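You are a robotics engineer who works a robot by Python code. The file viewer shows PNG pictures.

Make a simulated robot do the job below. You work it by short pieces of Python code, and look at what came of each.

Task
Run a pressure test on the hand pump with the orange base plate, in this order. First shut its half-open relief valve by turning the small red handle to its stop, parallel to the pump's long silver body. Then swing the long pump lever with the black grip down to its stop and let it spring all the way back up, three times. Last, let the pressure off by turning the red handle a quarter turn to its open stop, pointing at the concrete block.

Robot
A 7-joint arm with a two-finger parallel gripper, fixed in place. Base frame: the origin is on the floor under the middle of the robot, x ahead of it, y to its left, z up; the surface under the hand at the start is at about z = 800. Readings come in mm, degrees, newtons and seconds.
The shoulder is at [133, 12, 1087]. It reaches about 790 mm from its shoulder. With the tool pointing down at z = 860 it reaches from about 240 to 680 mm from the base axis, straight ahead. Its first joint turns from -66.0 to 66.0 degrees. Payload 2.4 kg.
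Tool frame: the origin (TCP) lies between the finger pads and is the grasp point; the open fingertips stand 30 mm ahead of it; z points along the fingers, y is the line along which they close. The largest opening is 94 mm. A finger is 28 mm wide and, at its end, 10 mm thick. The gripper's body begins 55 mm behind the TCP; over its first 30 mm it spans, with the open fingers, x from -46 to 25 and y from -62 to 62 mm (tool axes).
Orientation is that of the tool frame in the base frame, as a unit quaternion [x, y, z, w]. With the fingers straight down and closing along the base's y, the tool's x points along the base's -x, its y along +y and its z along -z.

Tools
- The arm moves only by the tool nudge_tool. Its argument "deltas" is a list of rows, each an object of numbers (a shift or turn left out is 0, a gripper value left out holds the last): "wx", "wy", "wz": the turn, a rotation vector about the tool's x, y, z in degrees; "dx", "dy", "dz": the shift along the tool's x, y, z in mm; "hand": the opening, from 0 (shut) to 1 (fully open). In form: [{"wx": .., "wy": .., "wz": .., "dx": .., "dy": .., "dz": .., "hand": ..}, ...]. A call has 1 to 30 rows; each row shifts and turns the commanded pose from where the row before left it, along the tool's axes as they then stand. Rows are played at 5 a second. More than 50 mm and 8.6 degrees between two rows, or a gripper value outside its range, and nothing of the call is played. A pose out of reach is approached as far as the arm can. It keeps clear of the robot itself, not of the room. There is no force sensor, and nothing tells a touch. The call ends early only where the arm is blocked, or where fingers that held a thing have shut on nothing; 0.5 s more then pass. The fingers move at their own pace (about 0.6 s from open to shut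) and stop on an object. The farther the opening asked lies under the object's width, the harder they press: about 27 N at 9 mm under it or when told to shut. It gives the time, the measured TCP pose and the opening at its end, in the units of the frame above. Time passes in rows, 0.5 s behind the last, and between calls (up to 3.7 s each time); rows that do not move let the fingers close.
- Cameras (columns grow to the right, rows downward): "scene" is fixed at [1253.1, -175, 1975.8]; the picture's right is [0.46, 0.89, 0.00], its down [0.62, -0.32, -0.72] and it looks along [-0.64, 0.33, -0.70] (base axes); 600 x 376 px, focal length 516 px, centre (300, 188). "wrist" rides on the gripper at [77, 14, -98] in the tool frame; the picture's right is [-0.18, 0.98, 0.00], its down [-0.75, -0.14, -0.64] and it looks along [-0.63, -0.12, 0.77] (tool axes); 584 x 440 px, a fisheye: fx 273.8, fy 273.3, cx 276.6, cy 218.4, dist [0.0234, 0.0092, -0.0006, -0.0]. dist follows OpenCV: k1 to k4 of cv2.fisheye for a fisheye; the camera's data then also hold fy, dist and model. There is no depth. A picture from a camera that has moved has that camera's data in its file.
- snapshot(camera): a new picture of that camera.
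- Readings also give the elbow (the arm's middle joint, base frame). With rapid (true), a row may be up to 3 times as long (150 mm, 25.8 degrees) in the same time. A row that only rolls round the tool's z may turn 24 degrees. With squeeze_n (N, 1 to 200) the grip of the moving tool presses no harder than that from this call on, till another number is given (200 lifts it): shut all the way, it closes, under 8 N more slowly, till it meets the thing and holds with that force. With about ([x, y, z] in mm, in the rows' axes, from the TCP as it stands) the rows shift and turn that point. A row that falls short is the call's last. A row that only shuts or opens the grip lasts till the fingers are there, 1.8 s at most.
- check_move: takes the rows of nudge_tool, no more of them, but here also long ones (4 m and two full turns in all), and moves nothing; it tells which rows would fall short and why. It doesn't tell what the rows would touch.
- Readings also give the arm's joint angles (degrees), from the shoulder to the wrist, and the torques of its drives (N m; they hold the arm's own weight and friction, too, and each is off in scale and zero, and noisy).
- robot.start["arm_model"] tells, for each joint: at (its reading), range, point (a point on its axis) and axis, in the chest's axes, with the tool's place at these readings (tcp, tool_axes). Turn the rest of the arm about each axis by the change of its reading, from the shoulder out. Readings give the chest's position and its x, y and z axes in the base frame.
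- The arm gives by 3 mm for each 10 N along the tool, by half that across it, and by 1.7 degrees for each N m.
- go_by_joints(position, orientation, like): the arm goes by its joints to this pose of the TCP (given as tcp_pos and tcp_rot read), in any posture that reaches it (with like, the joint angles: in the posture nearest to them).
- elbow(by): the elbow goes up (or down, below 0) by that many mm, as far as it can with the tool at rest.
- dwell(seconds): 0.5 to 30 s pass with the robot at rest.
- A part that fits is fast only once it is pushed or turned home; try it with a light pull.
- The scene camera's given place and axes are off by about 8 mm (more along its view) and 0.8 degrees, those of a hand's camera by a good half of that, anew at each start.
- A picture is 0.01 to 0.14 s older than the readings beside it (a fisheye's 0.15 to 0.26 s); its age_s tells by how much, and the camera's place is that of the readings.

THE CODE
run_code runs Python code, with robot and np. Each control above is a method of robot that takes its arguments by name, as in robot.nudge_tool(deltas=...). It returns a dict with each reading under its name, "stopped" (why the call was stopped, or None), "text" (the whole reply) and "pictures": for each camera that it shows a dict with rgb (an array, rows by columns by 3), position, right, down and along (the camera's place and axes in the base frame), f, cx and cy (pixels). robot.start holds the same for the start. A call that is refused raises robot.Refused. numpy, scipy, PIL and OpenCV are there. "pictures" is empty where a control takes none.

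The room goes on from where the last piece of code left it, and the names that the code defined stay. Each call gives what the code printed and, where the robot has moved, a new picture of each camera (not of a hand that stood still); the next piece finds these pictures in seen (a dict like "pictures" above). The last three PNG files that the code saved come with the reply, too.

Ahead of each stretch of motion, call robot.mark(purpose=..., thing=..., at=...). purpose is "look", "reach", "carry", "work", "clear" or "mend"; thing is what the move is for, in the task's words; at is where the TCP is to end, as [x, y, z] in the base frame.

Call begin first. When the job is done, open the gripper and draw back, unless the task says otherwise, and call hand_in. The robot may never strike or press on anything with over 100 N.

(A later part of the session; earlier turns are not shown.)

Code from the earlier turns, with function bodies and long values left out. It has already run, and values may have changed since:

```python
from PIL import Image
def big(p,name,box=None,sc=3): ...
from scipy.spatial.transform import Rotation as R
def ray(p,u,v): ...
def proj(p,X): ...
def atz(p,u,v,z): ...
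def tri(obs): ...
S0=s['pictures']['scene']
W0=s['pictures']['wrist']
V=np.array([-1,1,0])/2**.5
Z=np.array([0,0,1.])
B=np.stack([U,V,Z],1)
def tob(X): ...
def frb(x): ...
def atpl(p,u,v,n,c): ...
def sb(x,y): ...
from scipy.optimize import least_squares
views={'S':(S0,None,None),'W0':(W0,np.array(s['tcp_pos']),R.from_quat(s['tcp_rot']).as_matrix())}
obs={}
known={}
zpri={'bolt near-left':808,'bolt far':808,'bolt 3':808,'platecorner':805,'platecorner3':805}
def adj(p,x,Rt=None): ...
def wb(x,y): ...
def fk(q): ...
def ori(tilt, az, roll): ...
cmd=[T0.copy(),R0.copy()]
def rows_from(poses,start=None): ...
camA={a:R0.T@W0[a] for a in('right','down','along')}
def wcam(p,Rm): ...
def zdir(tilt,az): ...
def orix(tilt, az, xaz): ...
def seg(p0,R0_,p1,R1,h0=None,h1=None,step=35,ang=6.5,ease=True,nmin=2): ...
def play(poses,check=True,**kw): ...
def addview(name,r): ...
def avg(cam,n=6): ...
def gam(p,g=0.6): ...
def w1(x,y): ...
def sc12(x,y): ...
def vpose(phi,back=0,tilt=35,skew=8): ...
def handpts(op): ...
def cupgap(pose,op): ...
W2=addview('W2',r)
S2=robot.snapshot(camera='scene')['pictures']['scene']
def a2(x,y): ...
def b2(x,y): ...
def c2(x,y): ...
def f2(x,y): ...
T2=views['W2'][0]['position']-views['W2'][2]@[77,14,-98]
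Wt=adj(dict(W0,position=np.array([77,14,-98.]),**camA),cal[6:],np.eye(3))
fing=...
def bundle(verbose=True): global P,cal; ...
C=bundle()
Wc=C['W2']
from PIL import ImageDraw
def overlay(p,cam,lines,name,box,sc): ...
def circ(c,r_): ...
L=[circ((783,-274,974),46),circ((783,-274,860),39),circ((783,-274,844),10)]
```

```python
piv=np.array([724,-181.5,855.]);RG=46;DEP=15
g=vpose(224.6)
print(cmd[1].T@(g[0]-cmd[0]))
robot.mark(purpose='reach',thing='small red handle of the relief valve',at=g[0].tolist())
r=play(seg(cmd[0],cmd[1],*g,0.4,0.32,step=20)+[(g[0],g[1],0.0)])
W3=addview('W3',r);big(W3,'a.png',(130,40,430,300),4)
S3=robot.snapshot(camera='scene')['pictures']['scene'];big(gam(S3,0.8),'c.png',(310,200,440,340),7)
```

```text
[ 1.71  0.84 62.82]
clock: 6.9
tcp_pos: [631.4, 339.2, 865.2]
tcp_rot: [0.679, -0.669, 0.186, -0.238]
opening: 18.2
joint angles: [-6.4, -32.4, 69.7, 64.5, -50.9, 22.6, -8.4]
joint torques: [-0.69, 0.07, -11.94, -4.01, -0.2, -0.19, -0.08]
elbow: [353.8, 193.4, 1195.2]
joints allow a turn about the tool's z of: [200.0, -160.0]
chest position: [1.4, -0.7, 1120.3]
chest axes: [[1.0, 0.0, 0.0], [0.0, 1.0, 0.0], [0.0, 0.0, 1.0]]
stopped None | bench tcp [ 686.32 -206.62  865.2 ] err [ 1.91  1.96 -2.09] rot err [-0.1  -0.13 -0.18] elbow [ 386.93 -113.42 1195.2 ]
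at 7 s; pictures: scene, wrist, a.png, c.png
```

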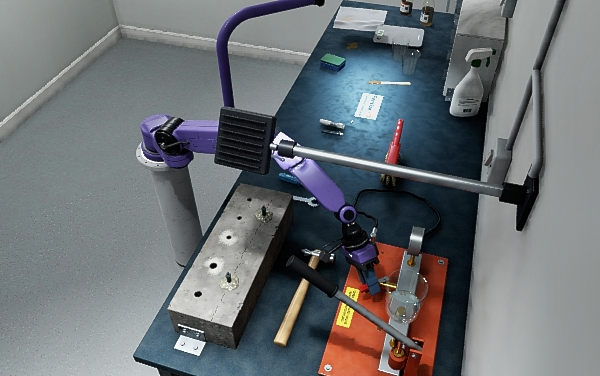

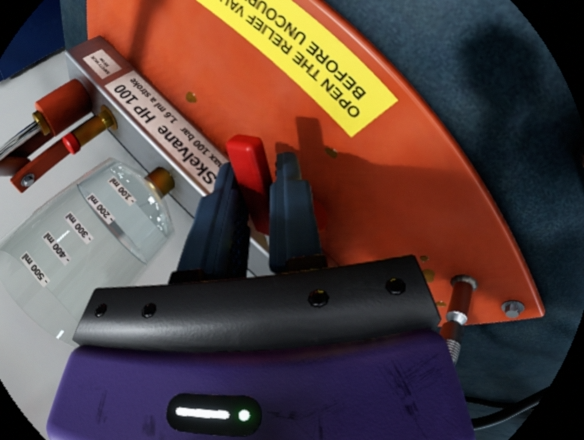

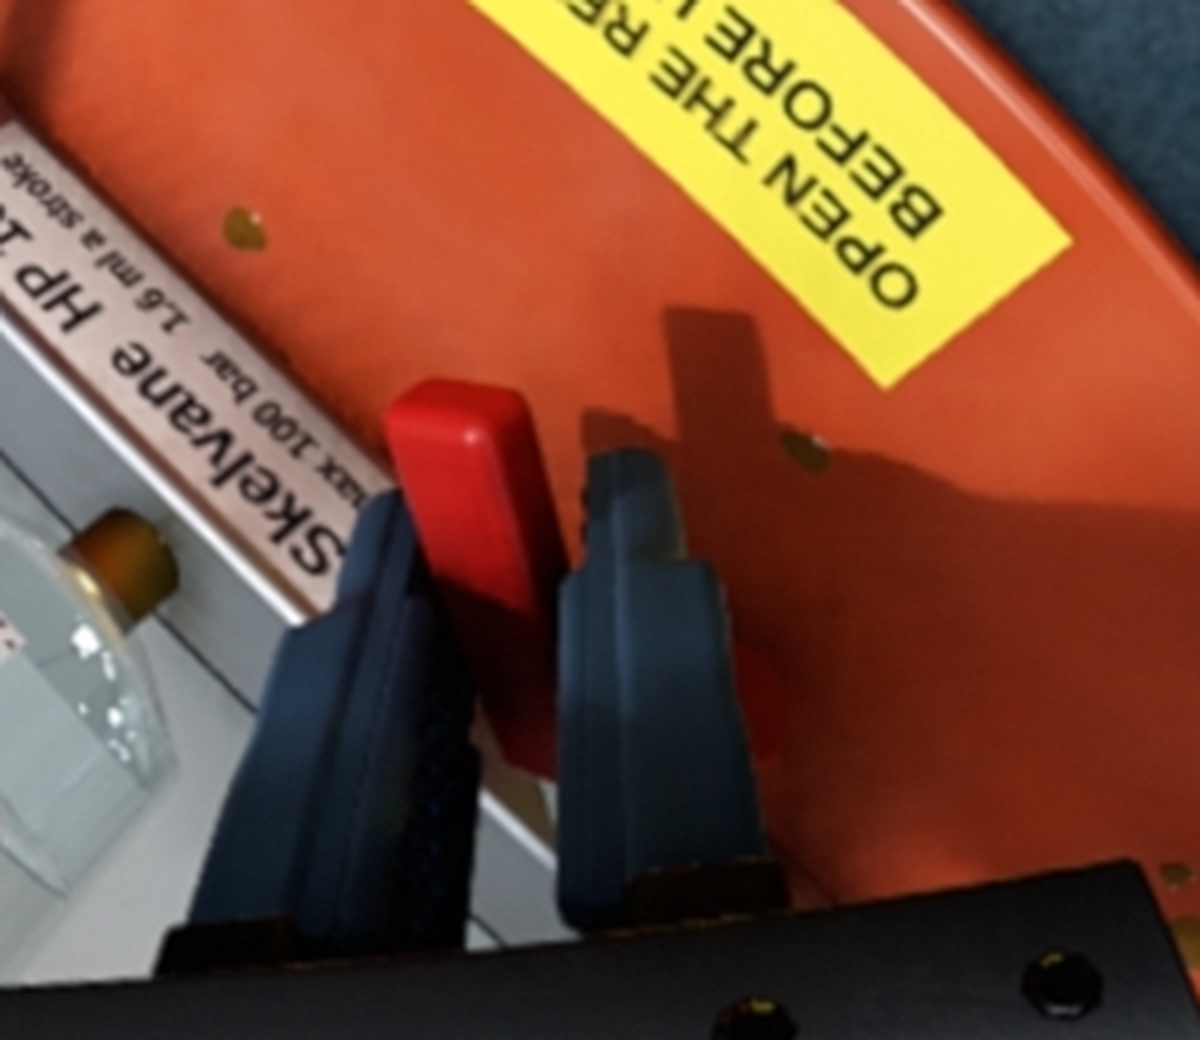

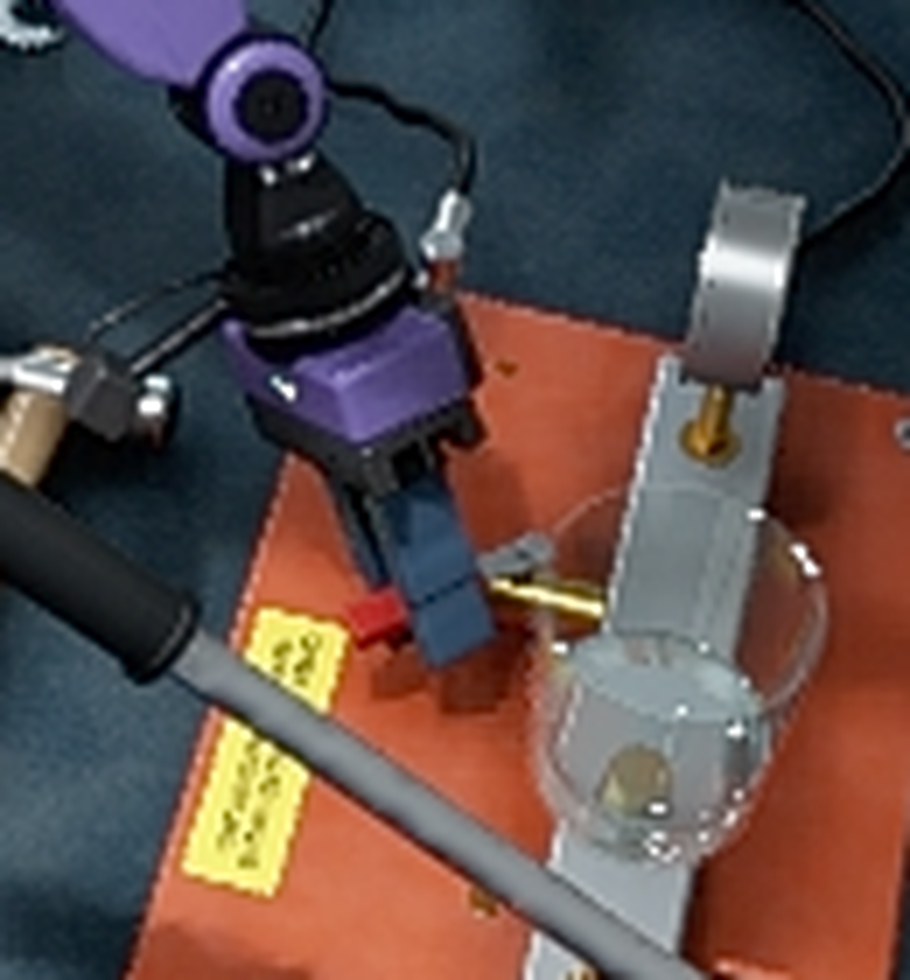

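```python
def cupgap(pose,op):
    H=handpts(op);X=(H@pose[1].T+pose[0])@B+[2,2,-2]
    rad=np.interp(X[:,2],[872,978],[40,48]);d=np.hypot(X[:,0]-783,X[:,1]+274)-rad
    dz=np.maximum(np.maximum(872-X[:,2],X[:,2]-982),0);g=np.hypot(np.maximum(d,0),dz)
    f=H[:,2]>-55;return g[f].min().round(1),g[~f].min().round(1)
gaps=cupgap(vpose(273),18),cupgap(vpose(273),28),cupgap(vpose(273,20),28);print(gaps)
if min(gaps[0])>6:
    angs=[227,232,238,244,250,256,261,265.5,269,271.5,273]
    robot.mark(purpose='work',thing='small red handle: shut the relief valve',at=vpose(273)[0].tolist())
    r=play([vpose(a) for a in angs])
    W4=addview('W4',r);big(W4,'a.png',(60,20,430,320),3.5)
    S3=robot.snapshot(camera='scene')['pictures']['scene'];big(gam(S3,0.8),'c.png',(310,200,440,340),7)
```

```text
((np.float64(12.1), np.float64(7.2)), (np.float64(9.0), np.float64(7.2)), (np.float64(10.1), np.float64(16.0)))
clock: 9.4
tcp_pos: [666.1, 347.8, 866.6]
tcp_rot: [0.891, -0.346, 0.064, -0.288]
opening: 18.5
joint angles: [6.9, -36.9, 82.7, 35.0, 26.5, 33.7, -126.1]
joint torques: [0.4, 0.97, -16.14, -7.91, -0.27, -3.2, -1.11]
elbow: [386.8, 130.5, 1129.8]
joints allow a turn about the tool's z of: [320.0, -50.0]
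chest position: [1.0, -0.9, 1120.3]
chest axes: [[1.0, 0.0, 0.0004], [0.0, 1.0, 0.0002], [-0.0004, -0.0002, 1.0]]
stopped None | bench tcp [ 716.94 -225.07  866.6 ] err [-1.03  4.01 -0.69] rot err [ 1.05  0.91 -1.5 ] elbow [ 365.79 -181.23 1129.8 ]
at 9 s; pictures: scene, wrist, a.png, c.png
```

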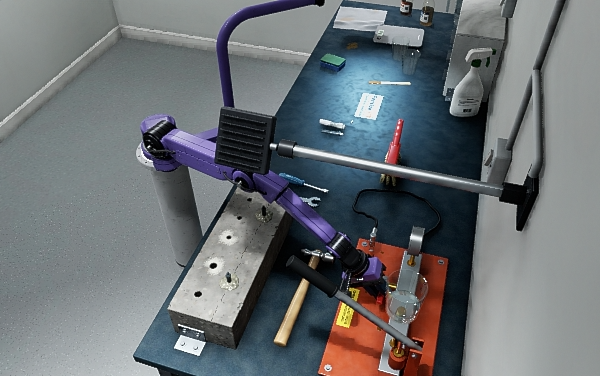

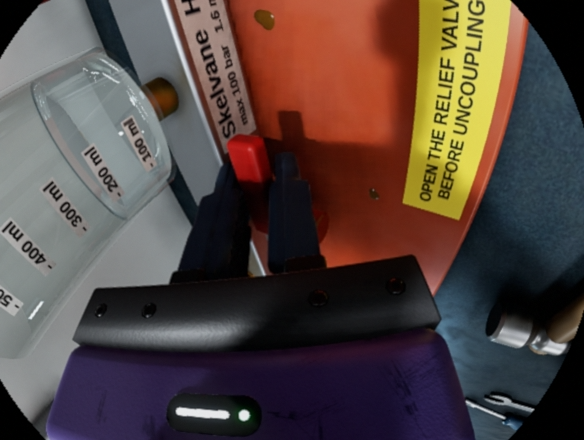

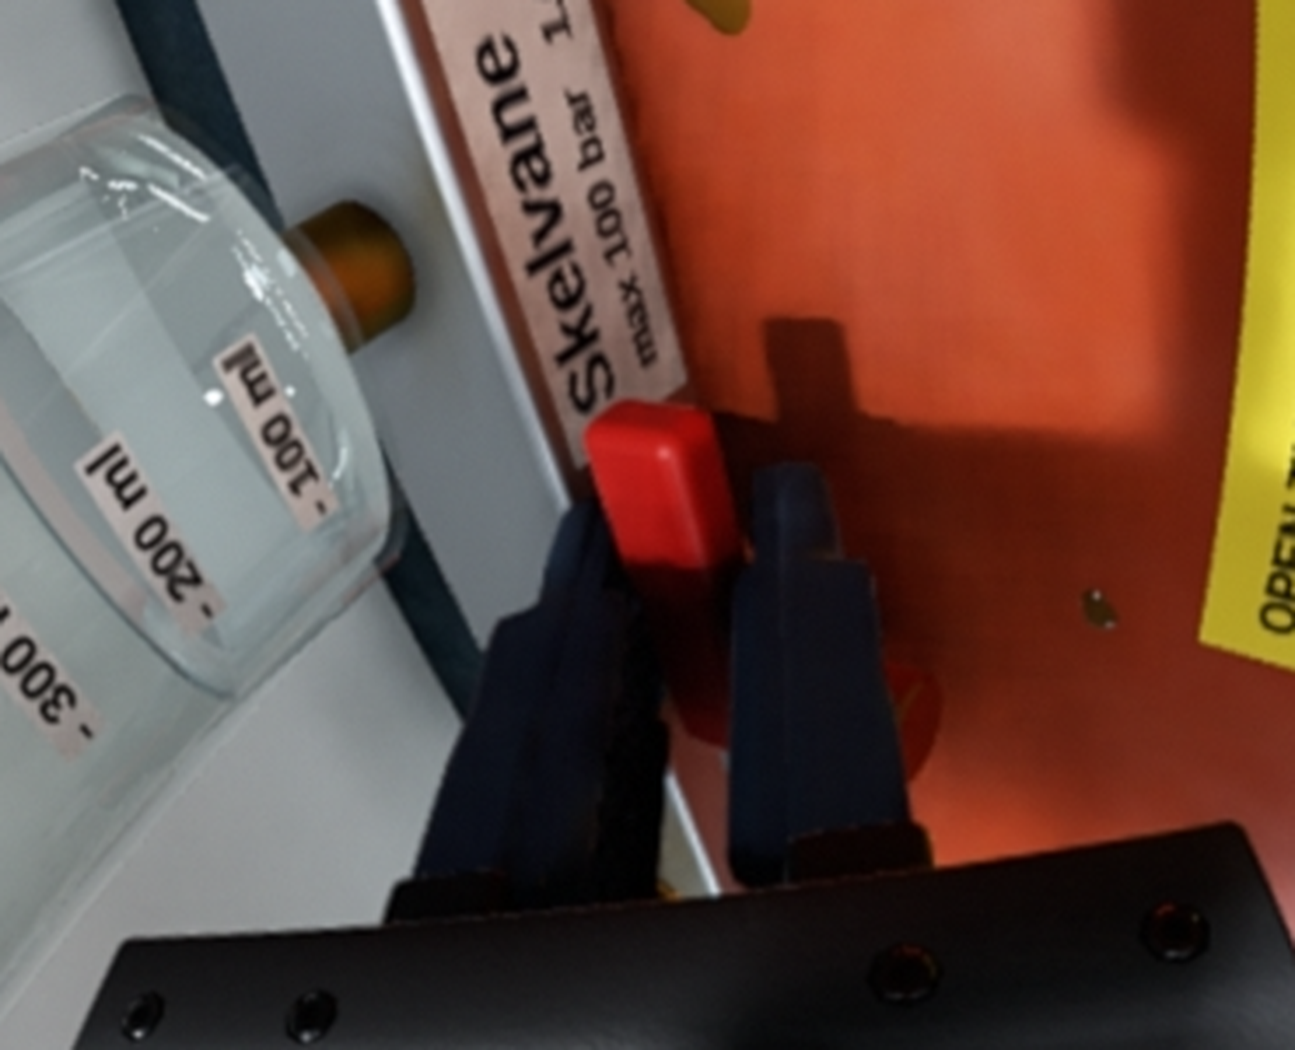

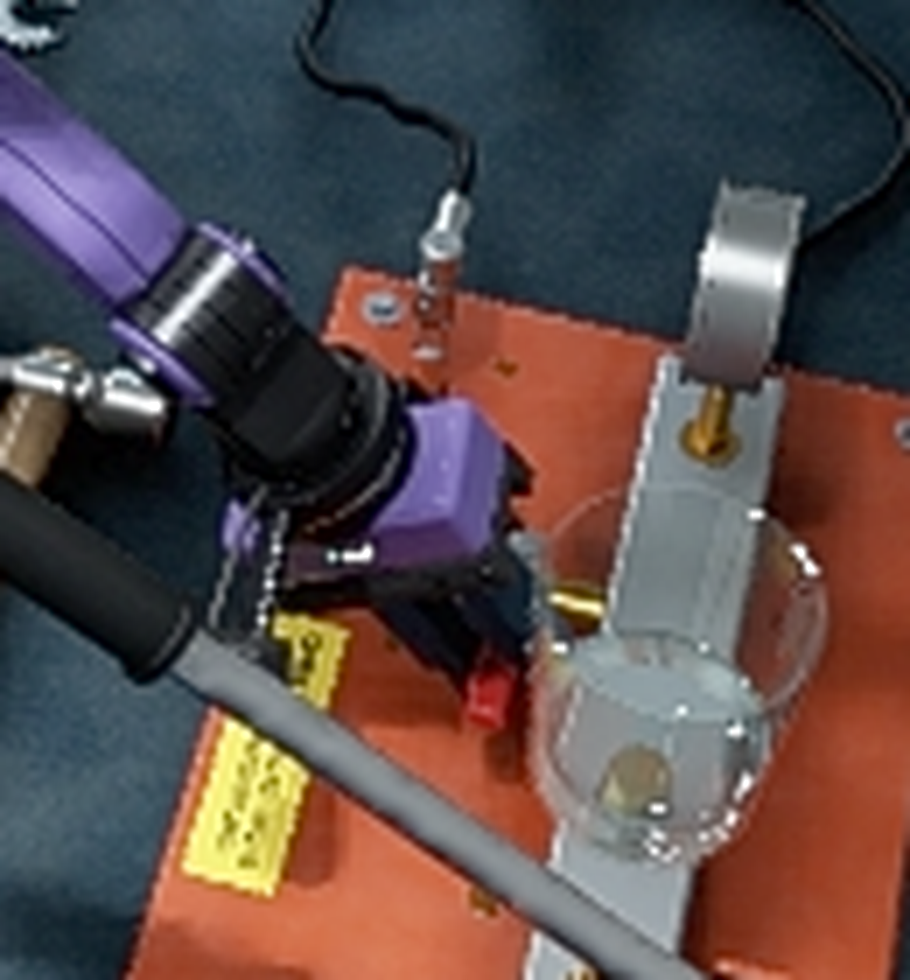

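```python
tip=tob(atz(C['S'],*c2(487,713),854.5));pv=tob(P['pivot']);print(tip,np.degrees(np.arctan2(*(tip-pv)[[1,0]]))%360)
def wc(v): return adj(views[v][0],cal[6:],views[v][2])
def a4(x,y): return (60+x/3.5,20+y/3.5)
def a3(x,y): return (130+x/4,40+y/4)
for nm,f,a,b,z in [('W4',a4,(663,452),(693,558),860),('W4',a4,(385,0),(565,505),843),('W3',a3,(472,436),(527,608),860),('W2',a2,(558,236),(698,790),860)]:
    A,Bq=tob(atz(wc(nm),*f(*a),z)),tob(atz(wc(nm),*f(*b),z));print(nm,A,Bq,np.degrees(np.arctan2(*(A-Bq)[[1,0]]))%360)
obs['lab1']['W3']=a3(1075,240);obs['lab2']['W3']=a3(886,391);obs['drop1']['W3']=a3(243,229);obs['drop3']['W3']=a3(805,450)
obs['lab2']['W4']=a4(1197,641);obs['drop3']['W4']=a4(1098,608);obs['drop1']['W4']=(264.5,19.5);obs['lab1']['W4']=(460,219)
obs['red tip']['W3']=a3(456,405)
C=bundle()
print('hinge bolts',[tob(atpl(C['W2'],*b2(328,630),V,v)) for v in(-372,-378)],[tob(atpl(C['S'],*c2(796,1158),V,v)) for v in(-414,-420)])
```

```text
[ 695.02 -232.16  854.5 ] 240.34205741461813
W4 [ 718.46 -253.39  860.  ] [ 718.51 -237.18  860.  ] 269.8315210756475
W4 [ 762.54 -310.73  843.  ] [ 761.71 -224.56  843.  ] 270.5496175755675
W3 [ 665.36 -229.1   860.  ] [ 681.24 -212.65  860.  ] 226.02268694781168
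W2 [ 664.12 -228.93  860.  ] [ 699.87 -191.32  860.  ] 226.4537024027549
cal [ 0.49  1.48 11.76 -0.72 -0.2   0.13 -0.87  7.03  1.04 -0.33  0.02  0.45 -2.3   1.57 -1.36] [[ 0.62 -0.1  -0.18 -0.12 -0.17  0.34]
 [-1.23 -0.85  0.07 -0.02  0.14 -0.09]
 [-2.03 -0.2   2.63  0.22  0.18 -0.43]
 [ 0.48  0.24 -0.25  0.01 -0.05  0.22]
 [ 0.7   0.3  -1.19 -0.04  0.01 -0.18]] fing [ 1.92 -0.18 -1.08  0.1   0.4  -0.04 -0.71 -0.03]
hole1 [295.08 -60.22 909.6 ] {'S': [0.1, -0.0], 'W0': [-0.2, -0.0]}
hole2 [ 294.82 -135.1   907.26] {'S': [0.2, 0.0], 'W0': [-0.4, -0.1]}
hole3 [ 294.77 -209.59  908.41] {'S': [0.1, 0.0], 'W0': [-0.1, -0.0]}
hole4 [ 294.09 -309.31  907.99] {'S': [0.1, 0.0], 'W0': [-0.3, -0.0]}
bolt near-left [641.22 -40.13 806.5 ] {'S': [0.3, 0.1], 'W0': [-0.1, 0.4], 'W1': [0.3, -0.4], 'W2': [0.1, -0.2]}
bolt far [861.24 -39.67 805.94] {'S': [0.0, 0.1], 'W0': [-0.2, -0.1], 'W1': [0.2, 0.0]}
bolt 3 [ 640.34 -438.67  805.52] {'S': [-0.1, -0.0], 'W0': [0.1, 0.2], 'W1': [0.1, 0.0]}
hammer end [ 510.86 -415.07  810.53] {'S': [-0.1, 0.0], 'W0': [0.3, 0.0]}
red tip [ 667.89 -233.44  856.38] {'S': [-0.3, 0.2], 'W0': [0.5, 0.1], 'W1': [0.6, -1.4], 'W2': [-0.4, 0.2], 'W3': [-0.1, 0.0]}
block corner [409.98  -0.15 904.16] {'S': [0.1, -0.0], 'W0': [-0.2, -0.0]}
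platecorner [621.83 -20.71 802.06] {'S': [-0.0, 0.3], 'W0': [-0.4, -0.1], 'W1': [-0.2, -0.1], 'W2': [-0.0, 0.5]}
platecorner3 [ 622.22 -458.45  802.38] {'S': [-0.0, -0.1], 'W0': [-0.0, 0.7], 'W1': [0.2, -0.2]}
sw_tl [ 913.82   48.83 1200.31] {'S': [0.1, -0.2], 'W0': [-0.4, -0.1]}
sw_tr [ 913.3   -24.48 1200.99] {'S': [0.1, -0.2], 'W0': [-0.6, -0.2]}
rocker [ 902.47   12.41 1166.13] {'S': [-0.1, 0.1], 'W0': [0.3, 0.1]}
pivot [ 723.23 -179.44  854.3 ] {'S': [0.1, 0.0], 'W1': [-0.6, 0.3], 'W2': [0.3, 0.1]}
red start [ 706.89 -194.43  857.18] {'S': [-0.4, 0.5], 'W1': [-0.0, -0.4], 'W2': [-0.1, 0.6]}
gauge base [781.23 -99.91 845.64] {'S': [-0.2, 0.2], 'W0': [0.0, -0.0], 'W1': [0.3, 0.3]}
elbow [664.73 -75.89 897.62] {'S': [-0.0, 0.0], 'W0': [-0.3, 0.1], 'W1': [0.3, 0.0]}
lab1 [ 628.11 -199.63  808.16] {'S': [-0.0, -0.3], 'W0': [0.1, 0.3], 'W1': [-0.6, 0.3], 'W2': [0.6, 0.0], 'W3': [-0.1, -0.6], 'W4': [-0.9, 0.2]}
lab2 [ 662.75 -199.32  808.3 ] {'S': [-0.6, 0.2], 'W0': [0.2, 0.3], 'W1': [-0.2, -0.0], 'W2': [0.2, 0.4], 'W3': [-0.1, 0.1], 'W4': [0.0, -0.2]}
lab3 [ 662.69 -320.42  806.12] {'S': [0.1, -0.0], 'W0': [0.3, 0.1], 'W1': [-0.4, -0.3]}
lab4 [ 628.9  -319.39  804.38] {'S': [0.2, -0.0], 'W0': [-0.0, -0.5], 'W1': [-0.5, 0.1]}
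body corner [757.46 -60.96 843.99] {'S': [0.1, -0.1], 'W0': [-0.6, -0.2], 'W1': [0.1, 0.1]}
brass [ 778.75 -350.61  847.8 ] {'S': [0.7, -0.4], 'W0': [0.4, -0.6], 'W1': [-0.1, -0.2], 'W2': [-0.4, -0.9]}
plunger top [ 794.   -399.3   894.58] {'S': [0.1, -0.2], 'W0': [0.9, 0.6], 'W2': [0.1, -0.6]}
grip end [ 538.88 -395.82 1132.05] {'S': [0.2, -0.0], 'W1': [-0.3, -0.1]}
grip start [ 634.72 -395.18 1065.23] {'S': [0.2, -0.1], 'W1': [-0.3, -0.2]}
cup rim [ 780.24 -274.58  975.69] {'S': [-0.3, 0.2], 'W1': [0.7, 0.5]}
drop1 [ 735.8  -299.36  807.02] {'S': [-0.3, 0.1], 'W1': [0.1, 0.8], 'W2': [-0.5, -0.3], 'W3': [0.4, 1.0], 'W4': [0.4, -0.3]}
drop2 [688.89 -90.63 805.25] {'S': [-0.3, 0.4], 'W2': [0.1, 0.2], 'W1': [0.2, 0.2]}
drop3 [ 680.53 -199.93  807.64] {'W1': [-0.1, 0.2], 'W2': [-0.2, 0.4], 'W3': [0.1, -0.1], 'W4': [0.2, -0.1]}
body near [ 757.44 -426.87  845.05] {'S': [0.2, -0.0], 'W2': [-0.3, -0.6], 'W0': [1.2, -0.3]}
f+ [-3.04 -2.42]
f- [-0.61 -3.29]
f2 [-0.62 -0.81]
hinge bolts [array([ 815.63, -372.  ,  935.35]), array([ 824.59, -378.  ,  933.73])] [array([ 824.99, -414.  ,  927.53]), array([ 824.37, -420.  ,  938.22])]
at 9 s; pictures: none, as the robot has not moved
```

```python
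def c3(x,y): return (310+x/7,200+y/7)
tip=tob(atz(C['S'],*c3(487,713),856.4));pv=tob(P['pivot']);print(tip,np.degrees(np.arctan2(*(tip-pv)[[1,0]]))%360)
from scipy.interpolate import CubicSpline, PchipInterpolator
from scipy.spatial.transform import RotationSpline
HG=np.array([824.6,-396,933.5]);OFF=np.array([1.8,1.8,-1.5]);RL=305
def lev(th):
    t=np.radians(th);return np.array([-np.cos(t),0,np.sin(t)]),np.array([np.sin(t),0,np.cos(t)])
def lpose(th,up=0,back=0,dip=10):
    d,n=lev(th);a=np.radians(dip);v=np.array([0,1.,0])
    z=-v*np.cos(a)-n*np.sin(a);x=n*np.cos(a)-v*np.sin(a)
    Rm=B@np.stack([x,np.cross(z,x),z],1)
    return (frb(HG-OFF+RL*d+28*x+6*z+up*n+back*v),Rm)
def ik(pose,q0):
    q=np.array(q0,float);wt=np.array([3,1,1,1,.5,.5,.5])
    for _ in range(40):
        p,Rm,_p=fk(q);e=np.r_[pose[0]-p,200*R.from_matrix(pose[1]@Rm.T).as_rotvec()]
        if np.linalg.norm(e)<0.2:break
        J=np.zeros((6,7))
        for i in range(7):
            qq=q.copy();qq[i]+=0.01;p2,R2,_p=fk(qq);J[:,i]=np.r_[p2-p,200*R.from_matrix(R2@Rm.T).as_rotvec()]/0.01
        Jw=J/wt;dq=Jw.T@np.linalg.solve(Jw@Jw.T+0.05*np.eye(6),e)/wt;q+=dq*min(1,10/np.abs(dq).max())
    return q
def dseg(X,a,b):
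    a=np.array(a,float);b=np.array(b,float);t=np.clip((X-a)@(b-a)/((b-a)@(b-a)),0,1);return np.linalg.norm(X-a-t[:,None]*(b-a),axis=1)
lamp=np.array([(u,-288+t*48,1335+t*52) for u in np.linspace(350,480,8) for t in np.linspace(-1,1,7)]+[(u,-288,1335) for u in np.linspace(480,940,24)])
def report(poses,q0,th=34.8):
    q=q0
    for e in poses:
        q=ik(e,q);pts=fk(q)[2]@B;op=94*(e[2] if len(e)>2 and e[2] is not None else 0.3)
        X=(handpts(op)@e[1].T+e[0])@B
        arm=np.concatenate([np.linspace(pts[i],pts[j],10) for i,j in((2,3),(3,4),(4,5),(5,6))])
        lg=min(np.linalg.norm(arm[:,None]-lamp,axis=2).min()-65,np.linalg.norm(X[:,None]-lamp,axis=2).min()-20)
        le=HG+348*lev(th)[0]
        print(tob(e[0]).round(),q.round(),'lamp',round(lg),'lever',round(min(dseg(X,HG,le).min()-14,dseg(arm,HG,le).min()-60)),'cup',min(cupgap(e,op)),'post',round(dseg(X,(665,-76,800),(665,-76,903)).min()-10))
def curve(keys,hands,step=35,ang=7.0,ease=(True,True)):
    # smooth path through key poses
    Ps=np.array([k[0] for k in keys]);Rs=R.from_matrix([k[1] for k in keys])
    cost=np.maximum(np.linalg.norm(np.diff(Ps,axis=0),axis=1)/step,np.degrees((Rs[:-1].inv()*Rs[1:]).magnitude())/ang)
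    t=np.r_[0,np.cumsum(cost)];fp=PchipInterpolator(t,Ps@B);fr=PchipInterpolator(t,(Rs[0].inv()*Rs).as_rotvec())
    tt=np.linspace(0,t[-1],400);pp=fp(tt);rr=R.from_rotvec(fr(tt))
    c=np.r_[0,np.cumsum(np.maximum(np.linalg.norm(np.diff(pp,axis=0),axis=1)/step,np.degrees((rr[:-1].inv()*rr[1:]).magnitude())/ang))]
    n=int(np.ceil(c[-1]+0.7*sum(ease)));w=np.ones(n)
    if ease[0]:w[0]=0.45;w[1]=0.85
    if ease[1]:w[-1]=0.45;w[-2]=0.85
    ts=np.interp(np.cumsum(w)/w.sum()*c[-1],c,tt)
    return [(B@fp(x),(Rs[0]*R.from_rotvec(fr(x))).as_matrix(),float(np.interp(x,t,hands))) for x in ts]
def rmix(A,Bm,f): return A@R.from_rotvec(R.from_matrix(A.T@Bm).as_rotvec()*f).as_matrix()
top=lpose(34.8,up=16)
keys=[tuple(cmd),vpose(273,55),(frb((630,-262,1040)),rmix(cmd[1],top[1],0.4)),(frb((608,-330,1150)),rmix(cmd[1],top[1],0.85)),top]
path=curve(keys,[0.3]*5)
path=[(p,Rm,0.3 if i<4 else 0.0) for i,(p,Rm,h) in enumerate(path)]
report(path,r['joint angles'])
print(robot.check_move(deltas=rows_from(path+[lpose(a) for a in(30,20,10,0,-10,-15)]))['text'])
```

```text
[ 723.75 -254.09  856.4 ] 270.39490271321046
[ 709. -231.  880.] [   8.  -38.   78.   42.   30.   31. -131.] lamp 130 lever 59 cup 10.4 post 107
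[ 692. -234.  904.] [  10.  -39.   71.   52.   33.   29. -135.] lamp 105 lever 49 cup 18.3 post 117
[ 676. -239.  934.] [  11.  -40.   64.   60.   30.   28. -134.] lamp 82 lever 35 cup 28.6 post 136
[ 662. -243.  961.] [  11.  -41.   58.   64.   16.   30. -123.] lamp 70 lever 35 cup 38.6 post 146
[ 653. -247.  979.] [  11.  -42.   55.   64.    2.   33. -113.] lamp 66 lever 40 cup 58.3 post 156
[ 646. -250.  995.] [  10.  -43.   54.   63.   -9.   38. -105.] lamp 67 lever 40 cup 64.6 post 166
[ 640. -253. 1010.] [  10.  -45.   53.   62.  -18.   44. -100.] lamp 70 lever 42 cup 71.4 post 177
[ 635. -257. 1025.] [  9. -46.  52.  60. -25.  50. -97.] lamp 74 lever 54 cup 80.7 post 186
[ 630. -262. 1041.] [  9. -47.  52.  57. -31.  56. -96.] lamp 78 lever 70 cup 92.1 post 195
[ 625. -269. 1061.] [  8. -48.  53.  54. -36.  63. -97.] lamp 82 lever 86 cup 104.7 post 208
[ 622. -276. 1082.] [  8. -48.  54.  50. -41.  69. -98.] lamp 64 lever 75 cup 119.7 post 222
[ 619. -284. 1103.] [   7.  -48.   55.   46.  -46.   75. -101.] lamp 43 lever 66 cup 136.8 post 237
[ 617. -293. 1122.] [   7.  -48.   56.   42.  -52.   80. -104.] lamp 29 lever 61 cup 154.6 post 251
[ 614. -304. 1138.] [   6.  -48.   58.   39.  -57.   83. -107.] lamp 24 lever 58 cup 171.6 post 265
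[ 611. -318. 1147.] [   6.  -47.   59.   38.  -63.   85. -109.] lamp 23 lever 48 cup 171.6 post 271
[ 607. -334. 1150.] [   6.  -46.   61.   39.  -69.   86. -110.] lamp 26 lever 34 cup 167.1 post 269
[ 602. -364. 1149.] [   6.  -44.   62.   40.  -76.   85. -111.] lamp 28 lever 15 cup 163.6 post 273
[ 599. -393. 1146.] [   6.  -41.   64.   40.  -81.   83. -111.] lamp 35 lever 16 cup 162.6 post 281
[ 597. -409. 1144.] [   6.  -40.   66.   39.  -83.   82. -111.] lamp 43 lever 16 cup 159.5 post 287
every row is in reach
at 9 s; pictures: scene, wrist
```

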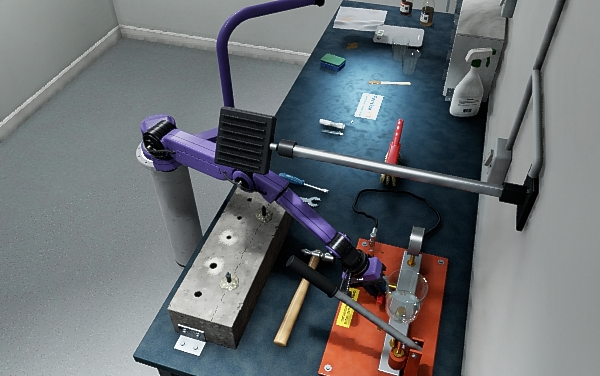

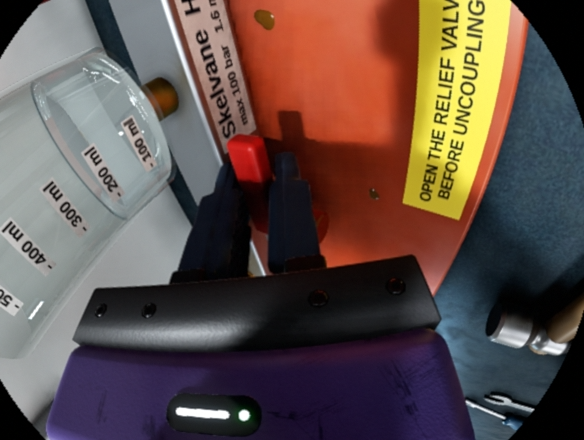

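```python
RL=298
top=lpose(34.8,up=15)
keys=[tuple(cmd),vpose(273,55),(frb((632,-256,1025)),rmix(cmd[1],top[1],0.45)),(frb((610,-325,1130)),rmix(cmd[1],top[1],0.93)),top]
path=curve(keys,[0.3]*5,ang=7.6)
path=[(p,Rm,0.3 if i<4 else 0.0) for i,(p,Rm,h) in enumerate(path)]
report(path,r['joint angles'])
```

```text
[ 709. -231.  880.] [   8.  -38.   78.   42.   30.   31. -131.] lamp 130 lever 58 cup 10.3 post 107
[ 692. -234.  904.] [  10.  -39.   71.   52.   33.   29. -135.] lamp 105 lever 49 cup 18.2 post 117
[ 675. -238.  933.] [  11.  -40.   64.   60.   30.   28. -134.] lamp 82 lever 36 cup 29.1 post 135
[ 662. -242.  957.] [  11.  -41.   59.   63.   13.   30. -121.] lamp 74 lever 39 cup 39.1 post 145
[ 654. -244.  972.] [  10.  -43.   56.   64.   -1.   34. -110.] lamp 74 lever 46 cup 58.3 post 152
[ 647. -246.  985.] [  10.  -44.   55.   63.  -13.   39. -102.] lamp 78 lever 47 cup 64.4 post 159
[ 642. -249.  997.] [  9. -46.  55.  61. -22.  45. -97.] lamp 83 lever 51 cup 69.8 post 162
[ 637. -252. 1009.] [  9. -47.  55.  58. -29.  51. -94.] lamp 91 lever 63 cup 76.0 post 166
[ 632. -256. 1024.] [  8. -48.  56.  56. -36.  58. -93.] lamp 98 lever 79 cup 84.7 post 172
[ 628. -261. 1040.] [  8. -49.  57.  53. -41.  65. -93.] lamp 105 lever 97 cup 95.6 post 181
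[ 625. -267. 1057.] [  7. -50.  58.  49. -46.  71. -95.] lamp 91 lever 85 cup 106.6 post 190
[ 622. -273. 1073.] [  7. -50.  59.  46. -52.  77. -97.] lamp 80 lever 75 cup 118.7 post 201
[ 619. -282. 1089.] [   6.  -50.   61.   43.  -57.   81. -100.] lamp 74 lever 66 cup 132.7 post 212
[ 617. -292. 1105.] [   6.  -50.   63.   41.  -63.   85. -103.] lamp 71 lever 59 cup 137.5 post 221
[ 614. -306. 1119.] [   5.  -49.   64.   39.  -70.   87. -106.] lamp 63 lever 50 cup 140.2 post 228
[ 609. -330. 1131.] [   6.  -47.   65.   40.  -76.   88. -108.] lamp 56 lever 30 cup 143.3 post 237
[ 606. -364. 1137.] [   6.  -44.   66.   39.  -80.   86. -110.] lamp 50 lever 8 cup 148.2 post 255
[ 603. -393. 1139.] [   6.  -41.   67.   37.  -82.   84. -111.] lamp 46 lever 13 cup 151.5 post 273
[ 602. -409. 1139.] [   6.  -39.   68.   36.  -83.   83. -112.] lamp 48 lever 15 cup 152.5 post 283
at 9 s; pictures: none, as the robot has not moved
```

```python
keys[3]=(frb((611,-325,1138)),keys[3][1])
path=curve(keys,[0.3]*5,ang=7.6)
path=[(cmd[0],cmd[1],0.3)]+[(p,Rm,0.3 if i<4 else 0.0) for i,(p,Rm,h) in enumerate(path)]
robot.mark(purpose='reach',thing='long pump lever with the black grip',at=top[0].tolist())
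r=play(path)
W5=addview('W5',r);big(gam(W5,0.7),'a.png',None,2.5)
S5=robot.snapshot(camera='scene')['pictures']['scene'];big(gam(S5,0.8),'c.png',(260,150,450,376),5)
```

```text
clock: 14.3
tcp_pos: [713.6, 138.1, 1136.8]
tcp_rot: [0.75, -0.103, 0.479, 0.444]
opening: 0.0
joint angles: [-2.4, -29.5, 63.6, 44.6, -84.2, 80.4, -107.9]
joint torques: [0.2, -0.49, -12.43, -3.7, -1.1, 0.27, 0.02]
elbow: [362.2, 147.5, 1225.5]
joints allow a turn about the tool's z of: [300.0, -60.0]
chest position: [1.4, -0.7, 1120.3]
chest axes: [[1.0, 0.0, 0.0], [0.0, 1.0, 0.0], [0.0, 0.0, 1.0]]
stopped None | bench tcp [ 602.24 -406.94 1136.8 ] err [ 0.44  1.63 -2.38] rot err [ 0.21 -0.22  0.07] elbow [ 360.41 -151.82 1225.5 ]
at 14 s; pictures: scene, wrist, a.png, c.png
```

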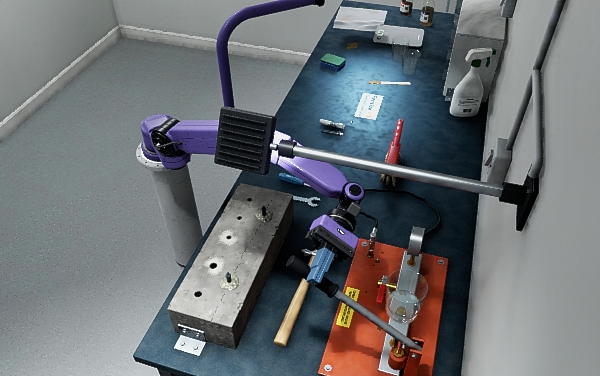

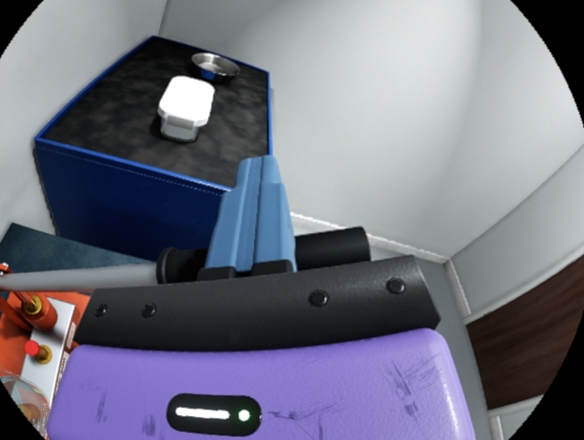

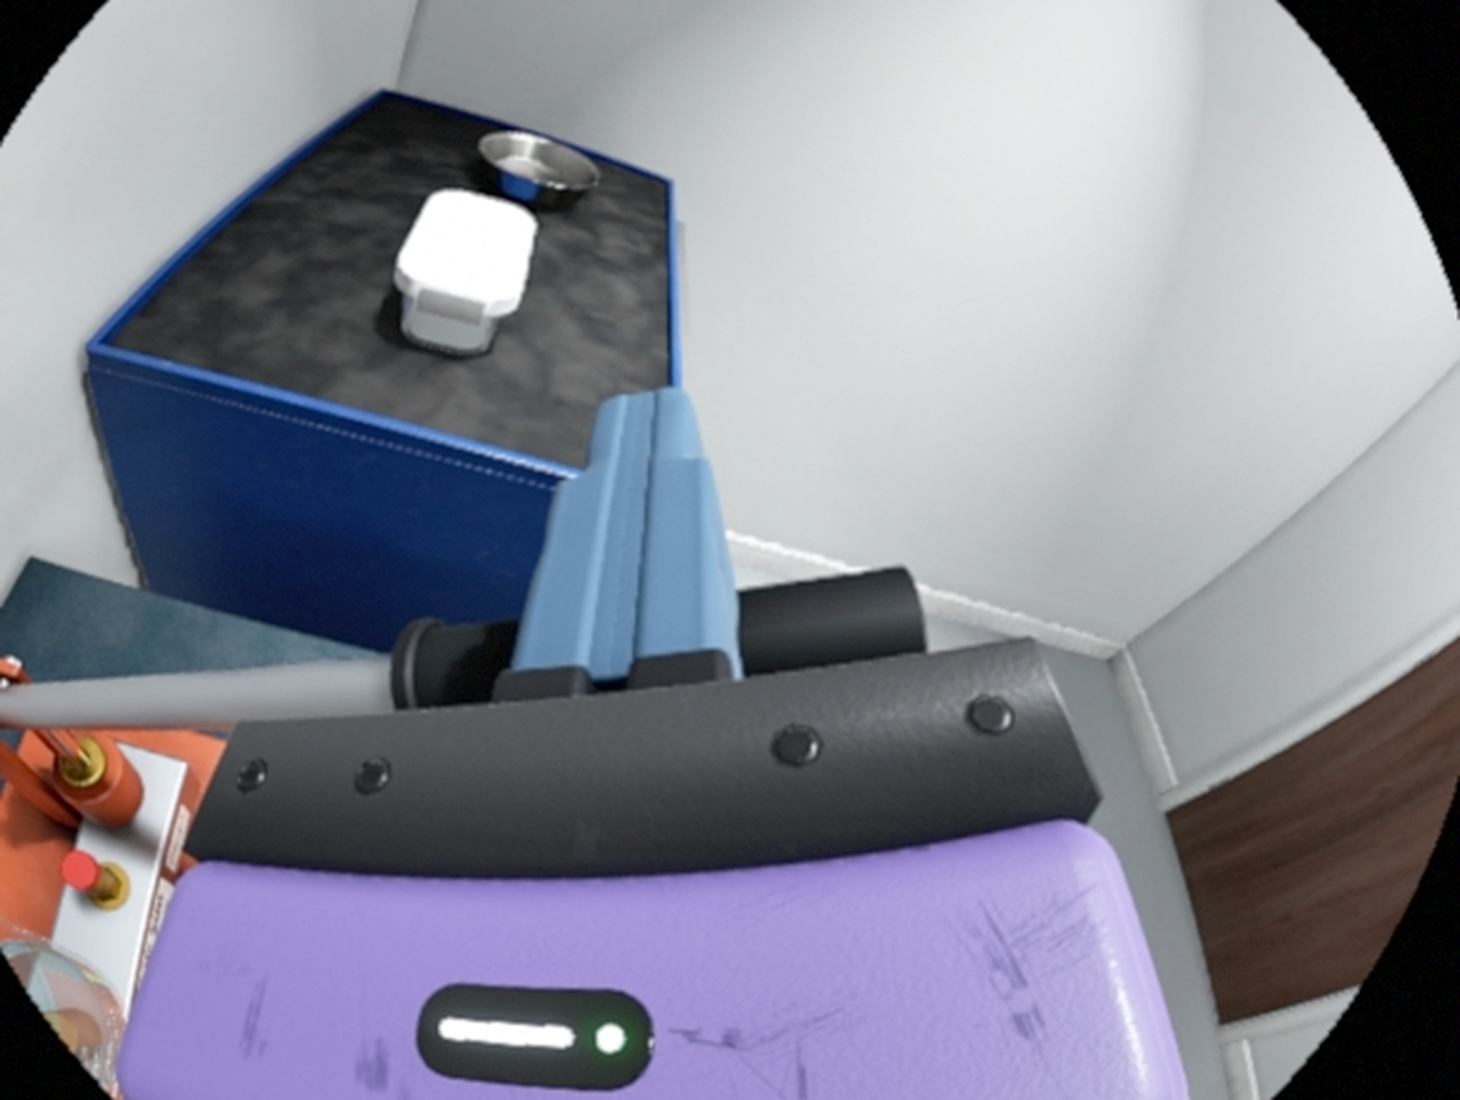

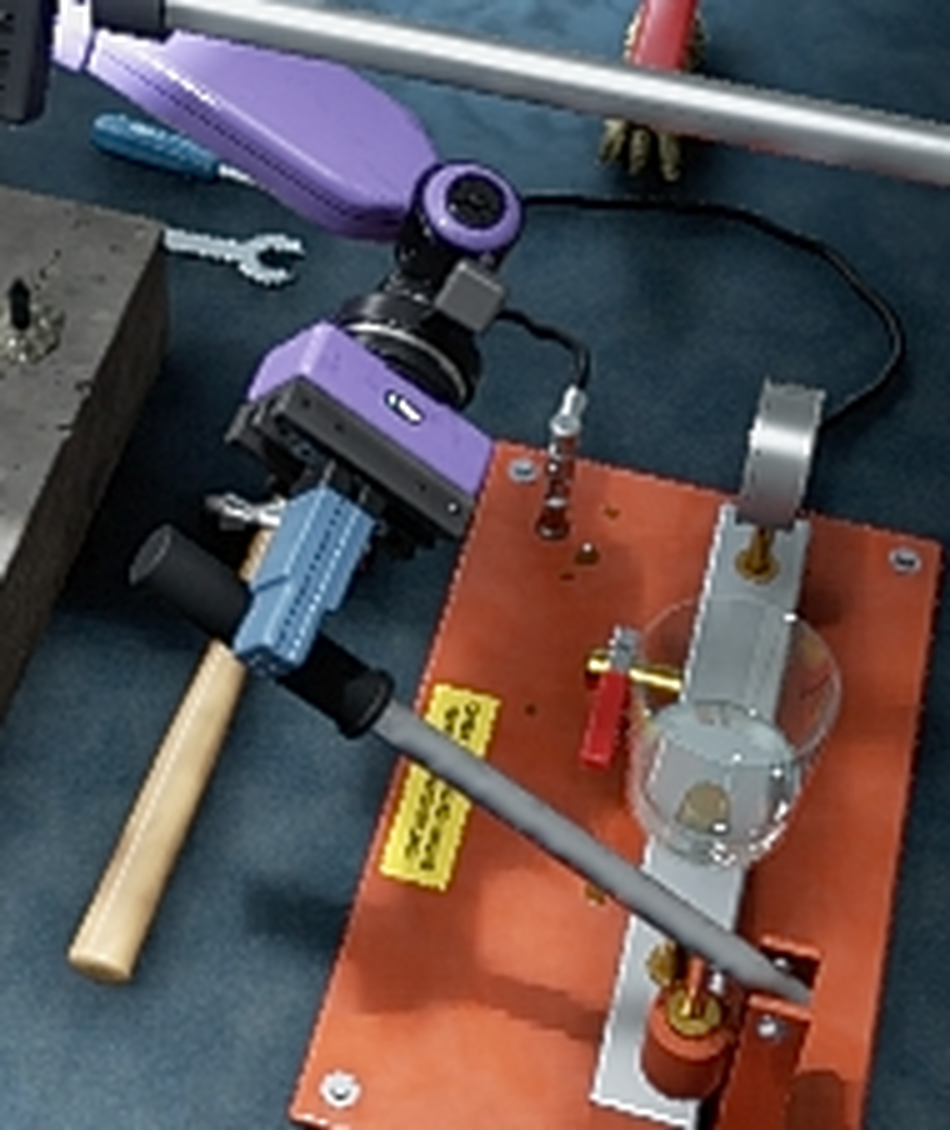

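```python
def c5(x,y): return (260+x/5,150+y/5)
tip=tob(atz(C['S'],*c5(595,760),856.4));print('valve',tip,np.degrees(np.arctan2(*(tip-pv)[[1,0]]))%360)
d,n=lev(34.8)
def ring(r_,th,rad=14):
    d,n=lev(th);return [HG+r_*d+rad*(np.cos(t)*n+np.sin(t)*np.array([0,1,0])) for t in np.linspace(0,2*np.pi,30)]
overlay(gam(W5),wc('W5'),[ring(348,34.8),ring(231,34.8),[HG+t*d for t in np.linspace(0,348,20)]],'b.png',(0,180,420,340),3)
def jac(q):
    p,Rm,_=fk(q);J=np.zeros((3,7))
    for i in range(7):
        qq=np.array(q,float);qq[i]+=0.01;J[:,i]=(fk(qq)[0]-p)/1000/np.radians(0.01)
    return J
free=r
def lstate(r,th):
    d,n=lev(th);J=jac(r['joint angles']);a=J.T@frb(-n);dt=np.array(r['joint torques'])-free['joint torques']
    X=tob(r['tcp_pos'])-HG;thm=np.degrees(np.arctan2(X[2],-X[0])-np.arctan2(26.5,RL))
    e=(tob(np.array(r['tcp_pos'])-cmd[0])-OFF)@n
    e2=(tob(fk(r['joint angles'])[0]-cmd[0])-OFF)@n
    print(f'cmd {th:.1f} tcp angle {thm:.1f} give {e:.1f} fk give {e2:.1f} F(J3,J4,J5)',(dt/a)[[2,3,4]].round(1),r['joint torques'])
    return e,(dt/a)[4]
robot.mark(purpose='work',thing='long pump lever with the black grip: first stroke down',at=lpose(0)[0].tolist())
r=play([lpose(a) for a in(35.5,33,29.5,25.5,21.5,18,15.5,14)]);lstate(r,14)
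S5=robot.snapshot(camera='scene')['pictures']['scene'];overlay(gam(S5,0.8),C['S'],[ring(348,14),ring(231,14)],'c.png',(250,200,450,376),5)
```

```text
valve [ 722.45 -254.94  856.4 ] 269.4036757282058
clock: 16.3
tcp_pos: [670.5, 95.8, 1034.8]
tcp_rot: [0.73, -0.219, 0.557, 0.329]
opening: 0.0
joint angles: [15.1, -48.9, 63.8, 67.5, -88.8, 77.1, -63.5]
joint torques: [-0.24, -0.07, -6.58, -0.99, 0.7, -0.04, 0.01]
elbow: [355.1, 118.0, 1224.3]
joints allow a turn about the tool's z of: [270.0, -110.0]
chest position: [1.3, -0.7, 1120.3]
chest axes: [[1.0, 0.0, 0.0001], [0.0, 1.0, 0.0], [-0.0001, 0.0, 1.0]]
stopped None | bench tcp [ 541.86 -406.37 1034.8 ] err [1.79 2.2  1.96] rot err [-0.36 -0.32  0.12] elbow [ 334.53 -167.66 1224.3 ]
cmd 14.0 tcp angle 14.6 give 3.4 fk give 4.1 F(J3,J4,J5) [11.1  9.4 10.5] [-0.24, -0.07, -6.58, -0.99, 0.7, -0.04, 0.01]
at 16 s; pictures: scene, wrist, b.png, c.png
```

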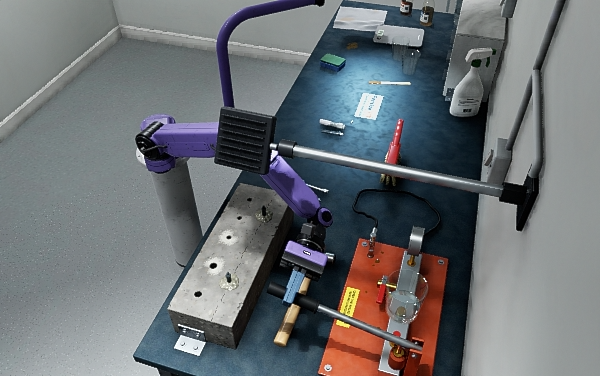

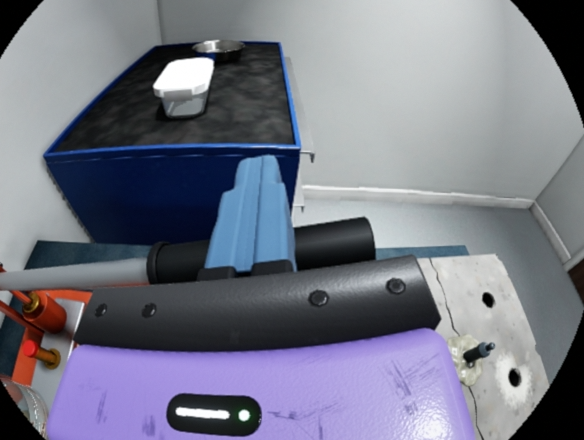

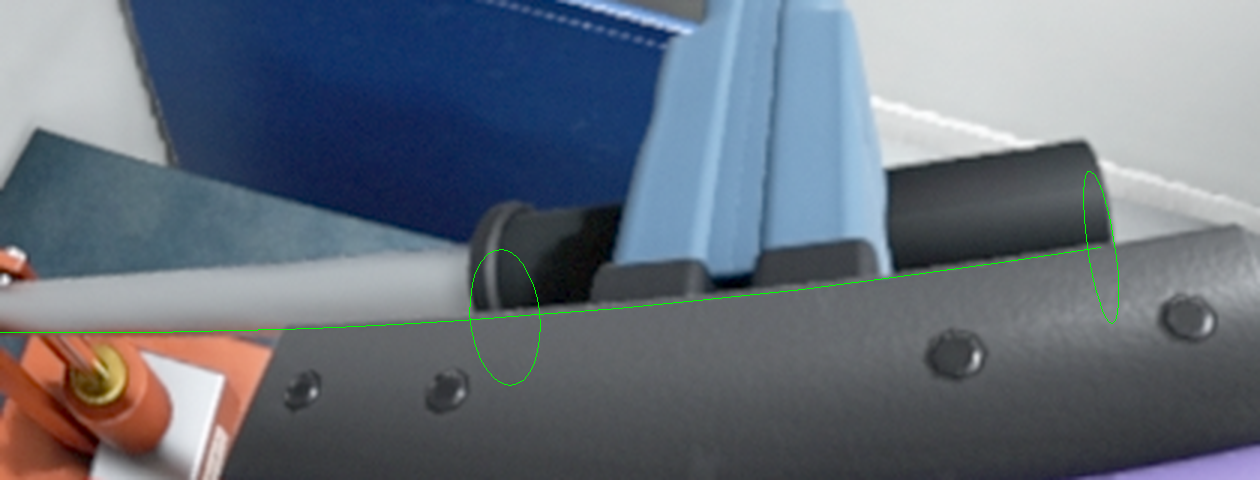

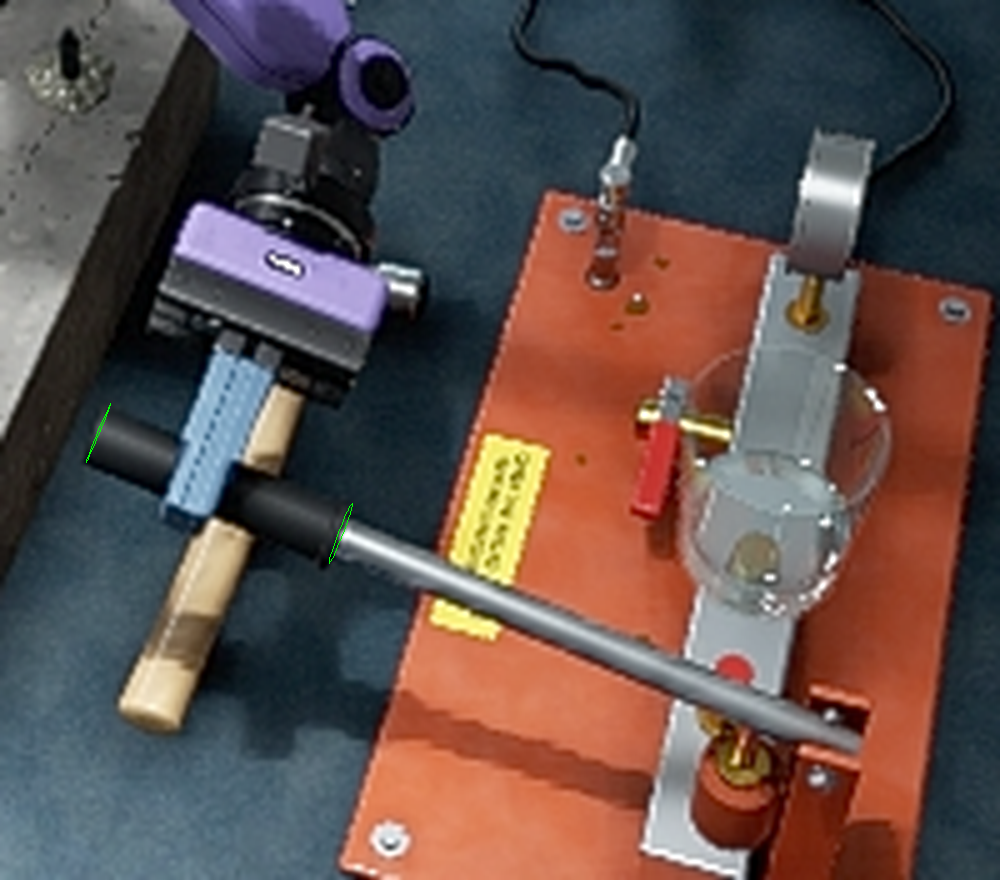

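```python
import io,contextlib
def qplay(poses,**kw):
    with contextlib.redirect_stdout(io.StringIO()) as f: r=play(poses,**kw)
    if r is None or r['stopped']: print(f.getvalue())
    return r
print(robot.check_move(deltas=rows_from([lpose(a) for a in(10,5,0,-5,-10,-15)]))['text'])
th=14;Fp=10.5
while th>-9:
    th-=1.8
    r=qplay([lpose(th)],check=False);e,F=lstate(r,th)
    if r['stopped'] or F>Fp+4.5 or F>24 or e>8: break
    Fp=F
S5=robot.snapshot(camera='scene')['pictures']['scene'];overlay(gam(S5,0.8),C['S'],[ring(348,th),ring(231,th)],'c.png',(250,200,450,376),5)
```

```text
every row is in reach
cmd 12.2 tcp angle 12.9 give 3.6 fk give 4.4 F(J3,J4,J5) [11.9 10.3 11.2] [-0.5, -0.45, -6.13, -0.79, 0.76, -0.17, 0.04]
cmd 10.4 tcp angle 11.5 give 5.7 fk give 4.5 F(J3,J4,J5) [11.1 11.2 11.8] [-0.33, -0.83, -6.57, -0.62, 0.78, -0.31, -0.03]
cmd 8.6 tcp angle 9.4 give 4.2 fk give 5.6 F(J3,J4,J5) [13.  10.6 11.3] [-0.74, -0.92, -5.58, -0.84, 0.64, -0.48, 0.09]
cmd 6.8 tcp angle 7.8 give 5.5 fk give 5.6 F(J3,J4,J5) [13.9 11.3 12.8] [-1.05, -0.67, -5.08, -0.74, 0.82, -0.6, 0.04]
cmd 5.0 tcp angle 5.9 give 4.9 fk give 6.0 F(J3,J4,J5) [14.2 11.8 13.1] [-0.28, 0.14, -4.93, -0.69, 0.78, -0.84, 0.05]
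cmd 3.2 tcp angle 4.3 give 5.7 fk give 5.2 F(J3,J4,J5) [13.7 14.2 14.7] [-0.19, 0.09, -5.27, -0.21, 0.91, -0.83, -0.01]
cmd 1.4 tcp angle 2.5 give 6.0 fk give 6.3 F(J3,J4,J5) [15.7 12.7 14.1] [-0.52, -0.29, -4.26, -0.68, 0.74, -0.95, 0.08]
cmd -0.4 tcp angle 0.5 give 4.9 fk give 5.5 F(J3,J4,J5) [15.8 13.3 14. ] [-0.99, -0.52, -4.29, -0.65, 0.63, -1.35, 0.12]
cmd -2.2 tcp angle 0.5 give 14.0 fk give 13.9 F(J3,J4,J5) [30.9 27.  27.3] [-1.42, -1.29, 3.34, 2.29, 2.13, -4.13, 0.2]
at 22 s; pictures: scene, wrist, c.png
```

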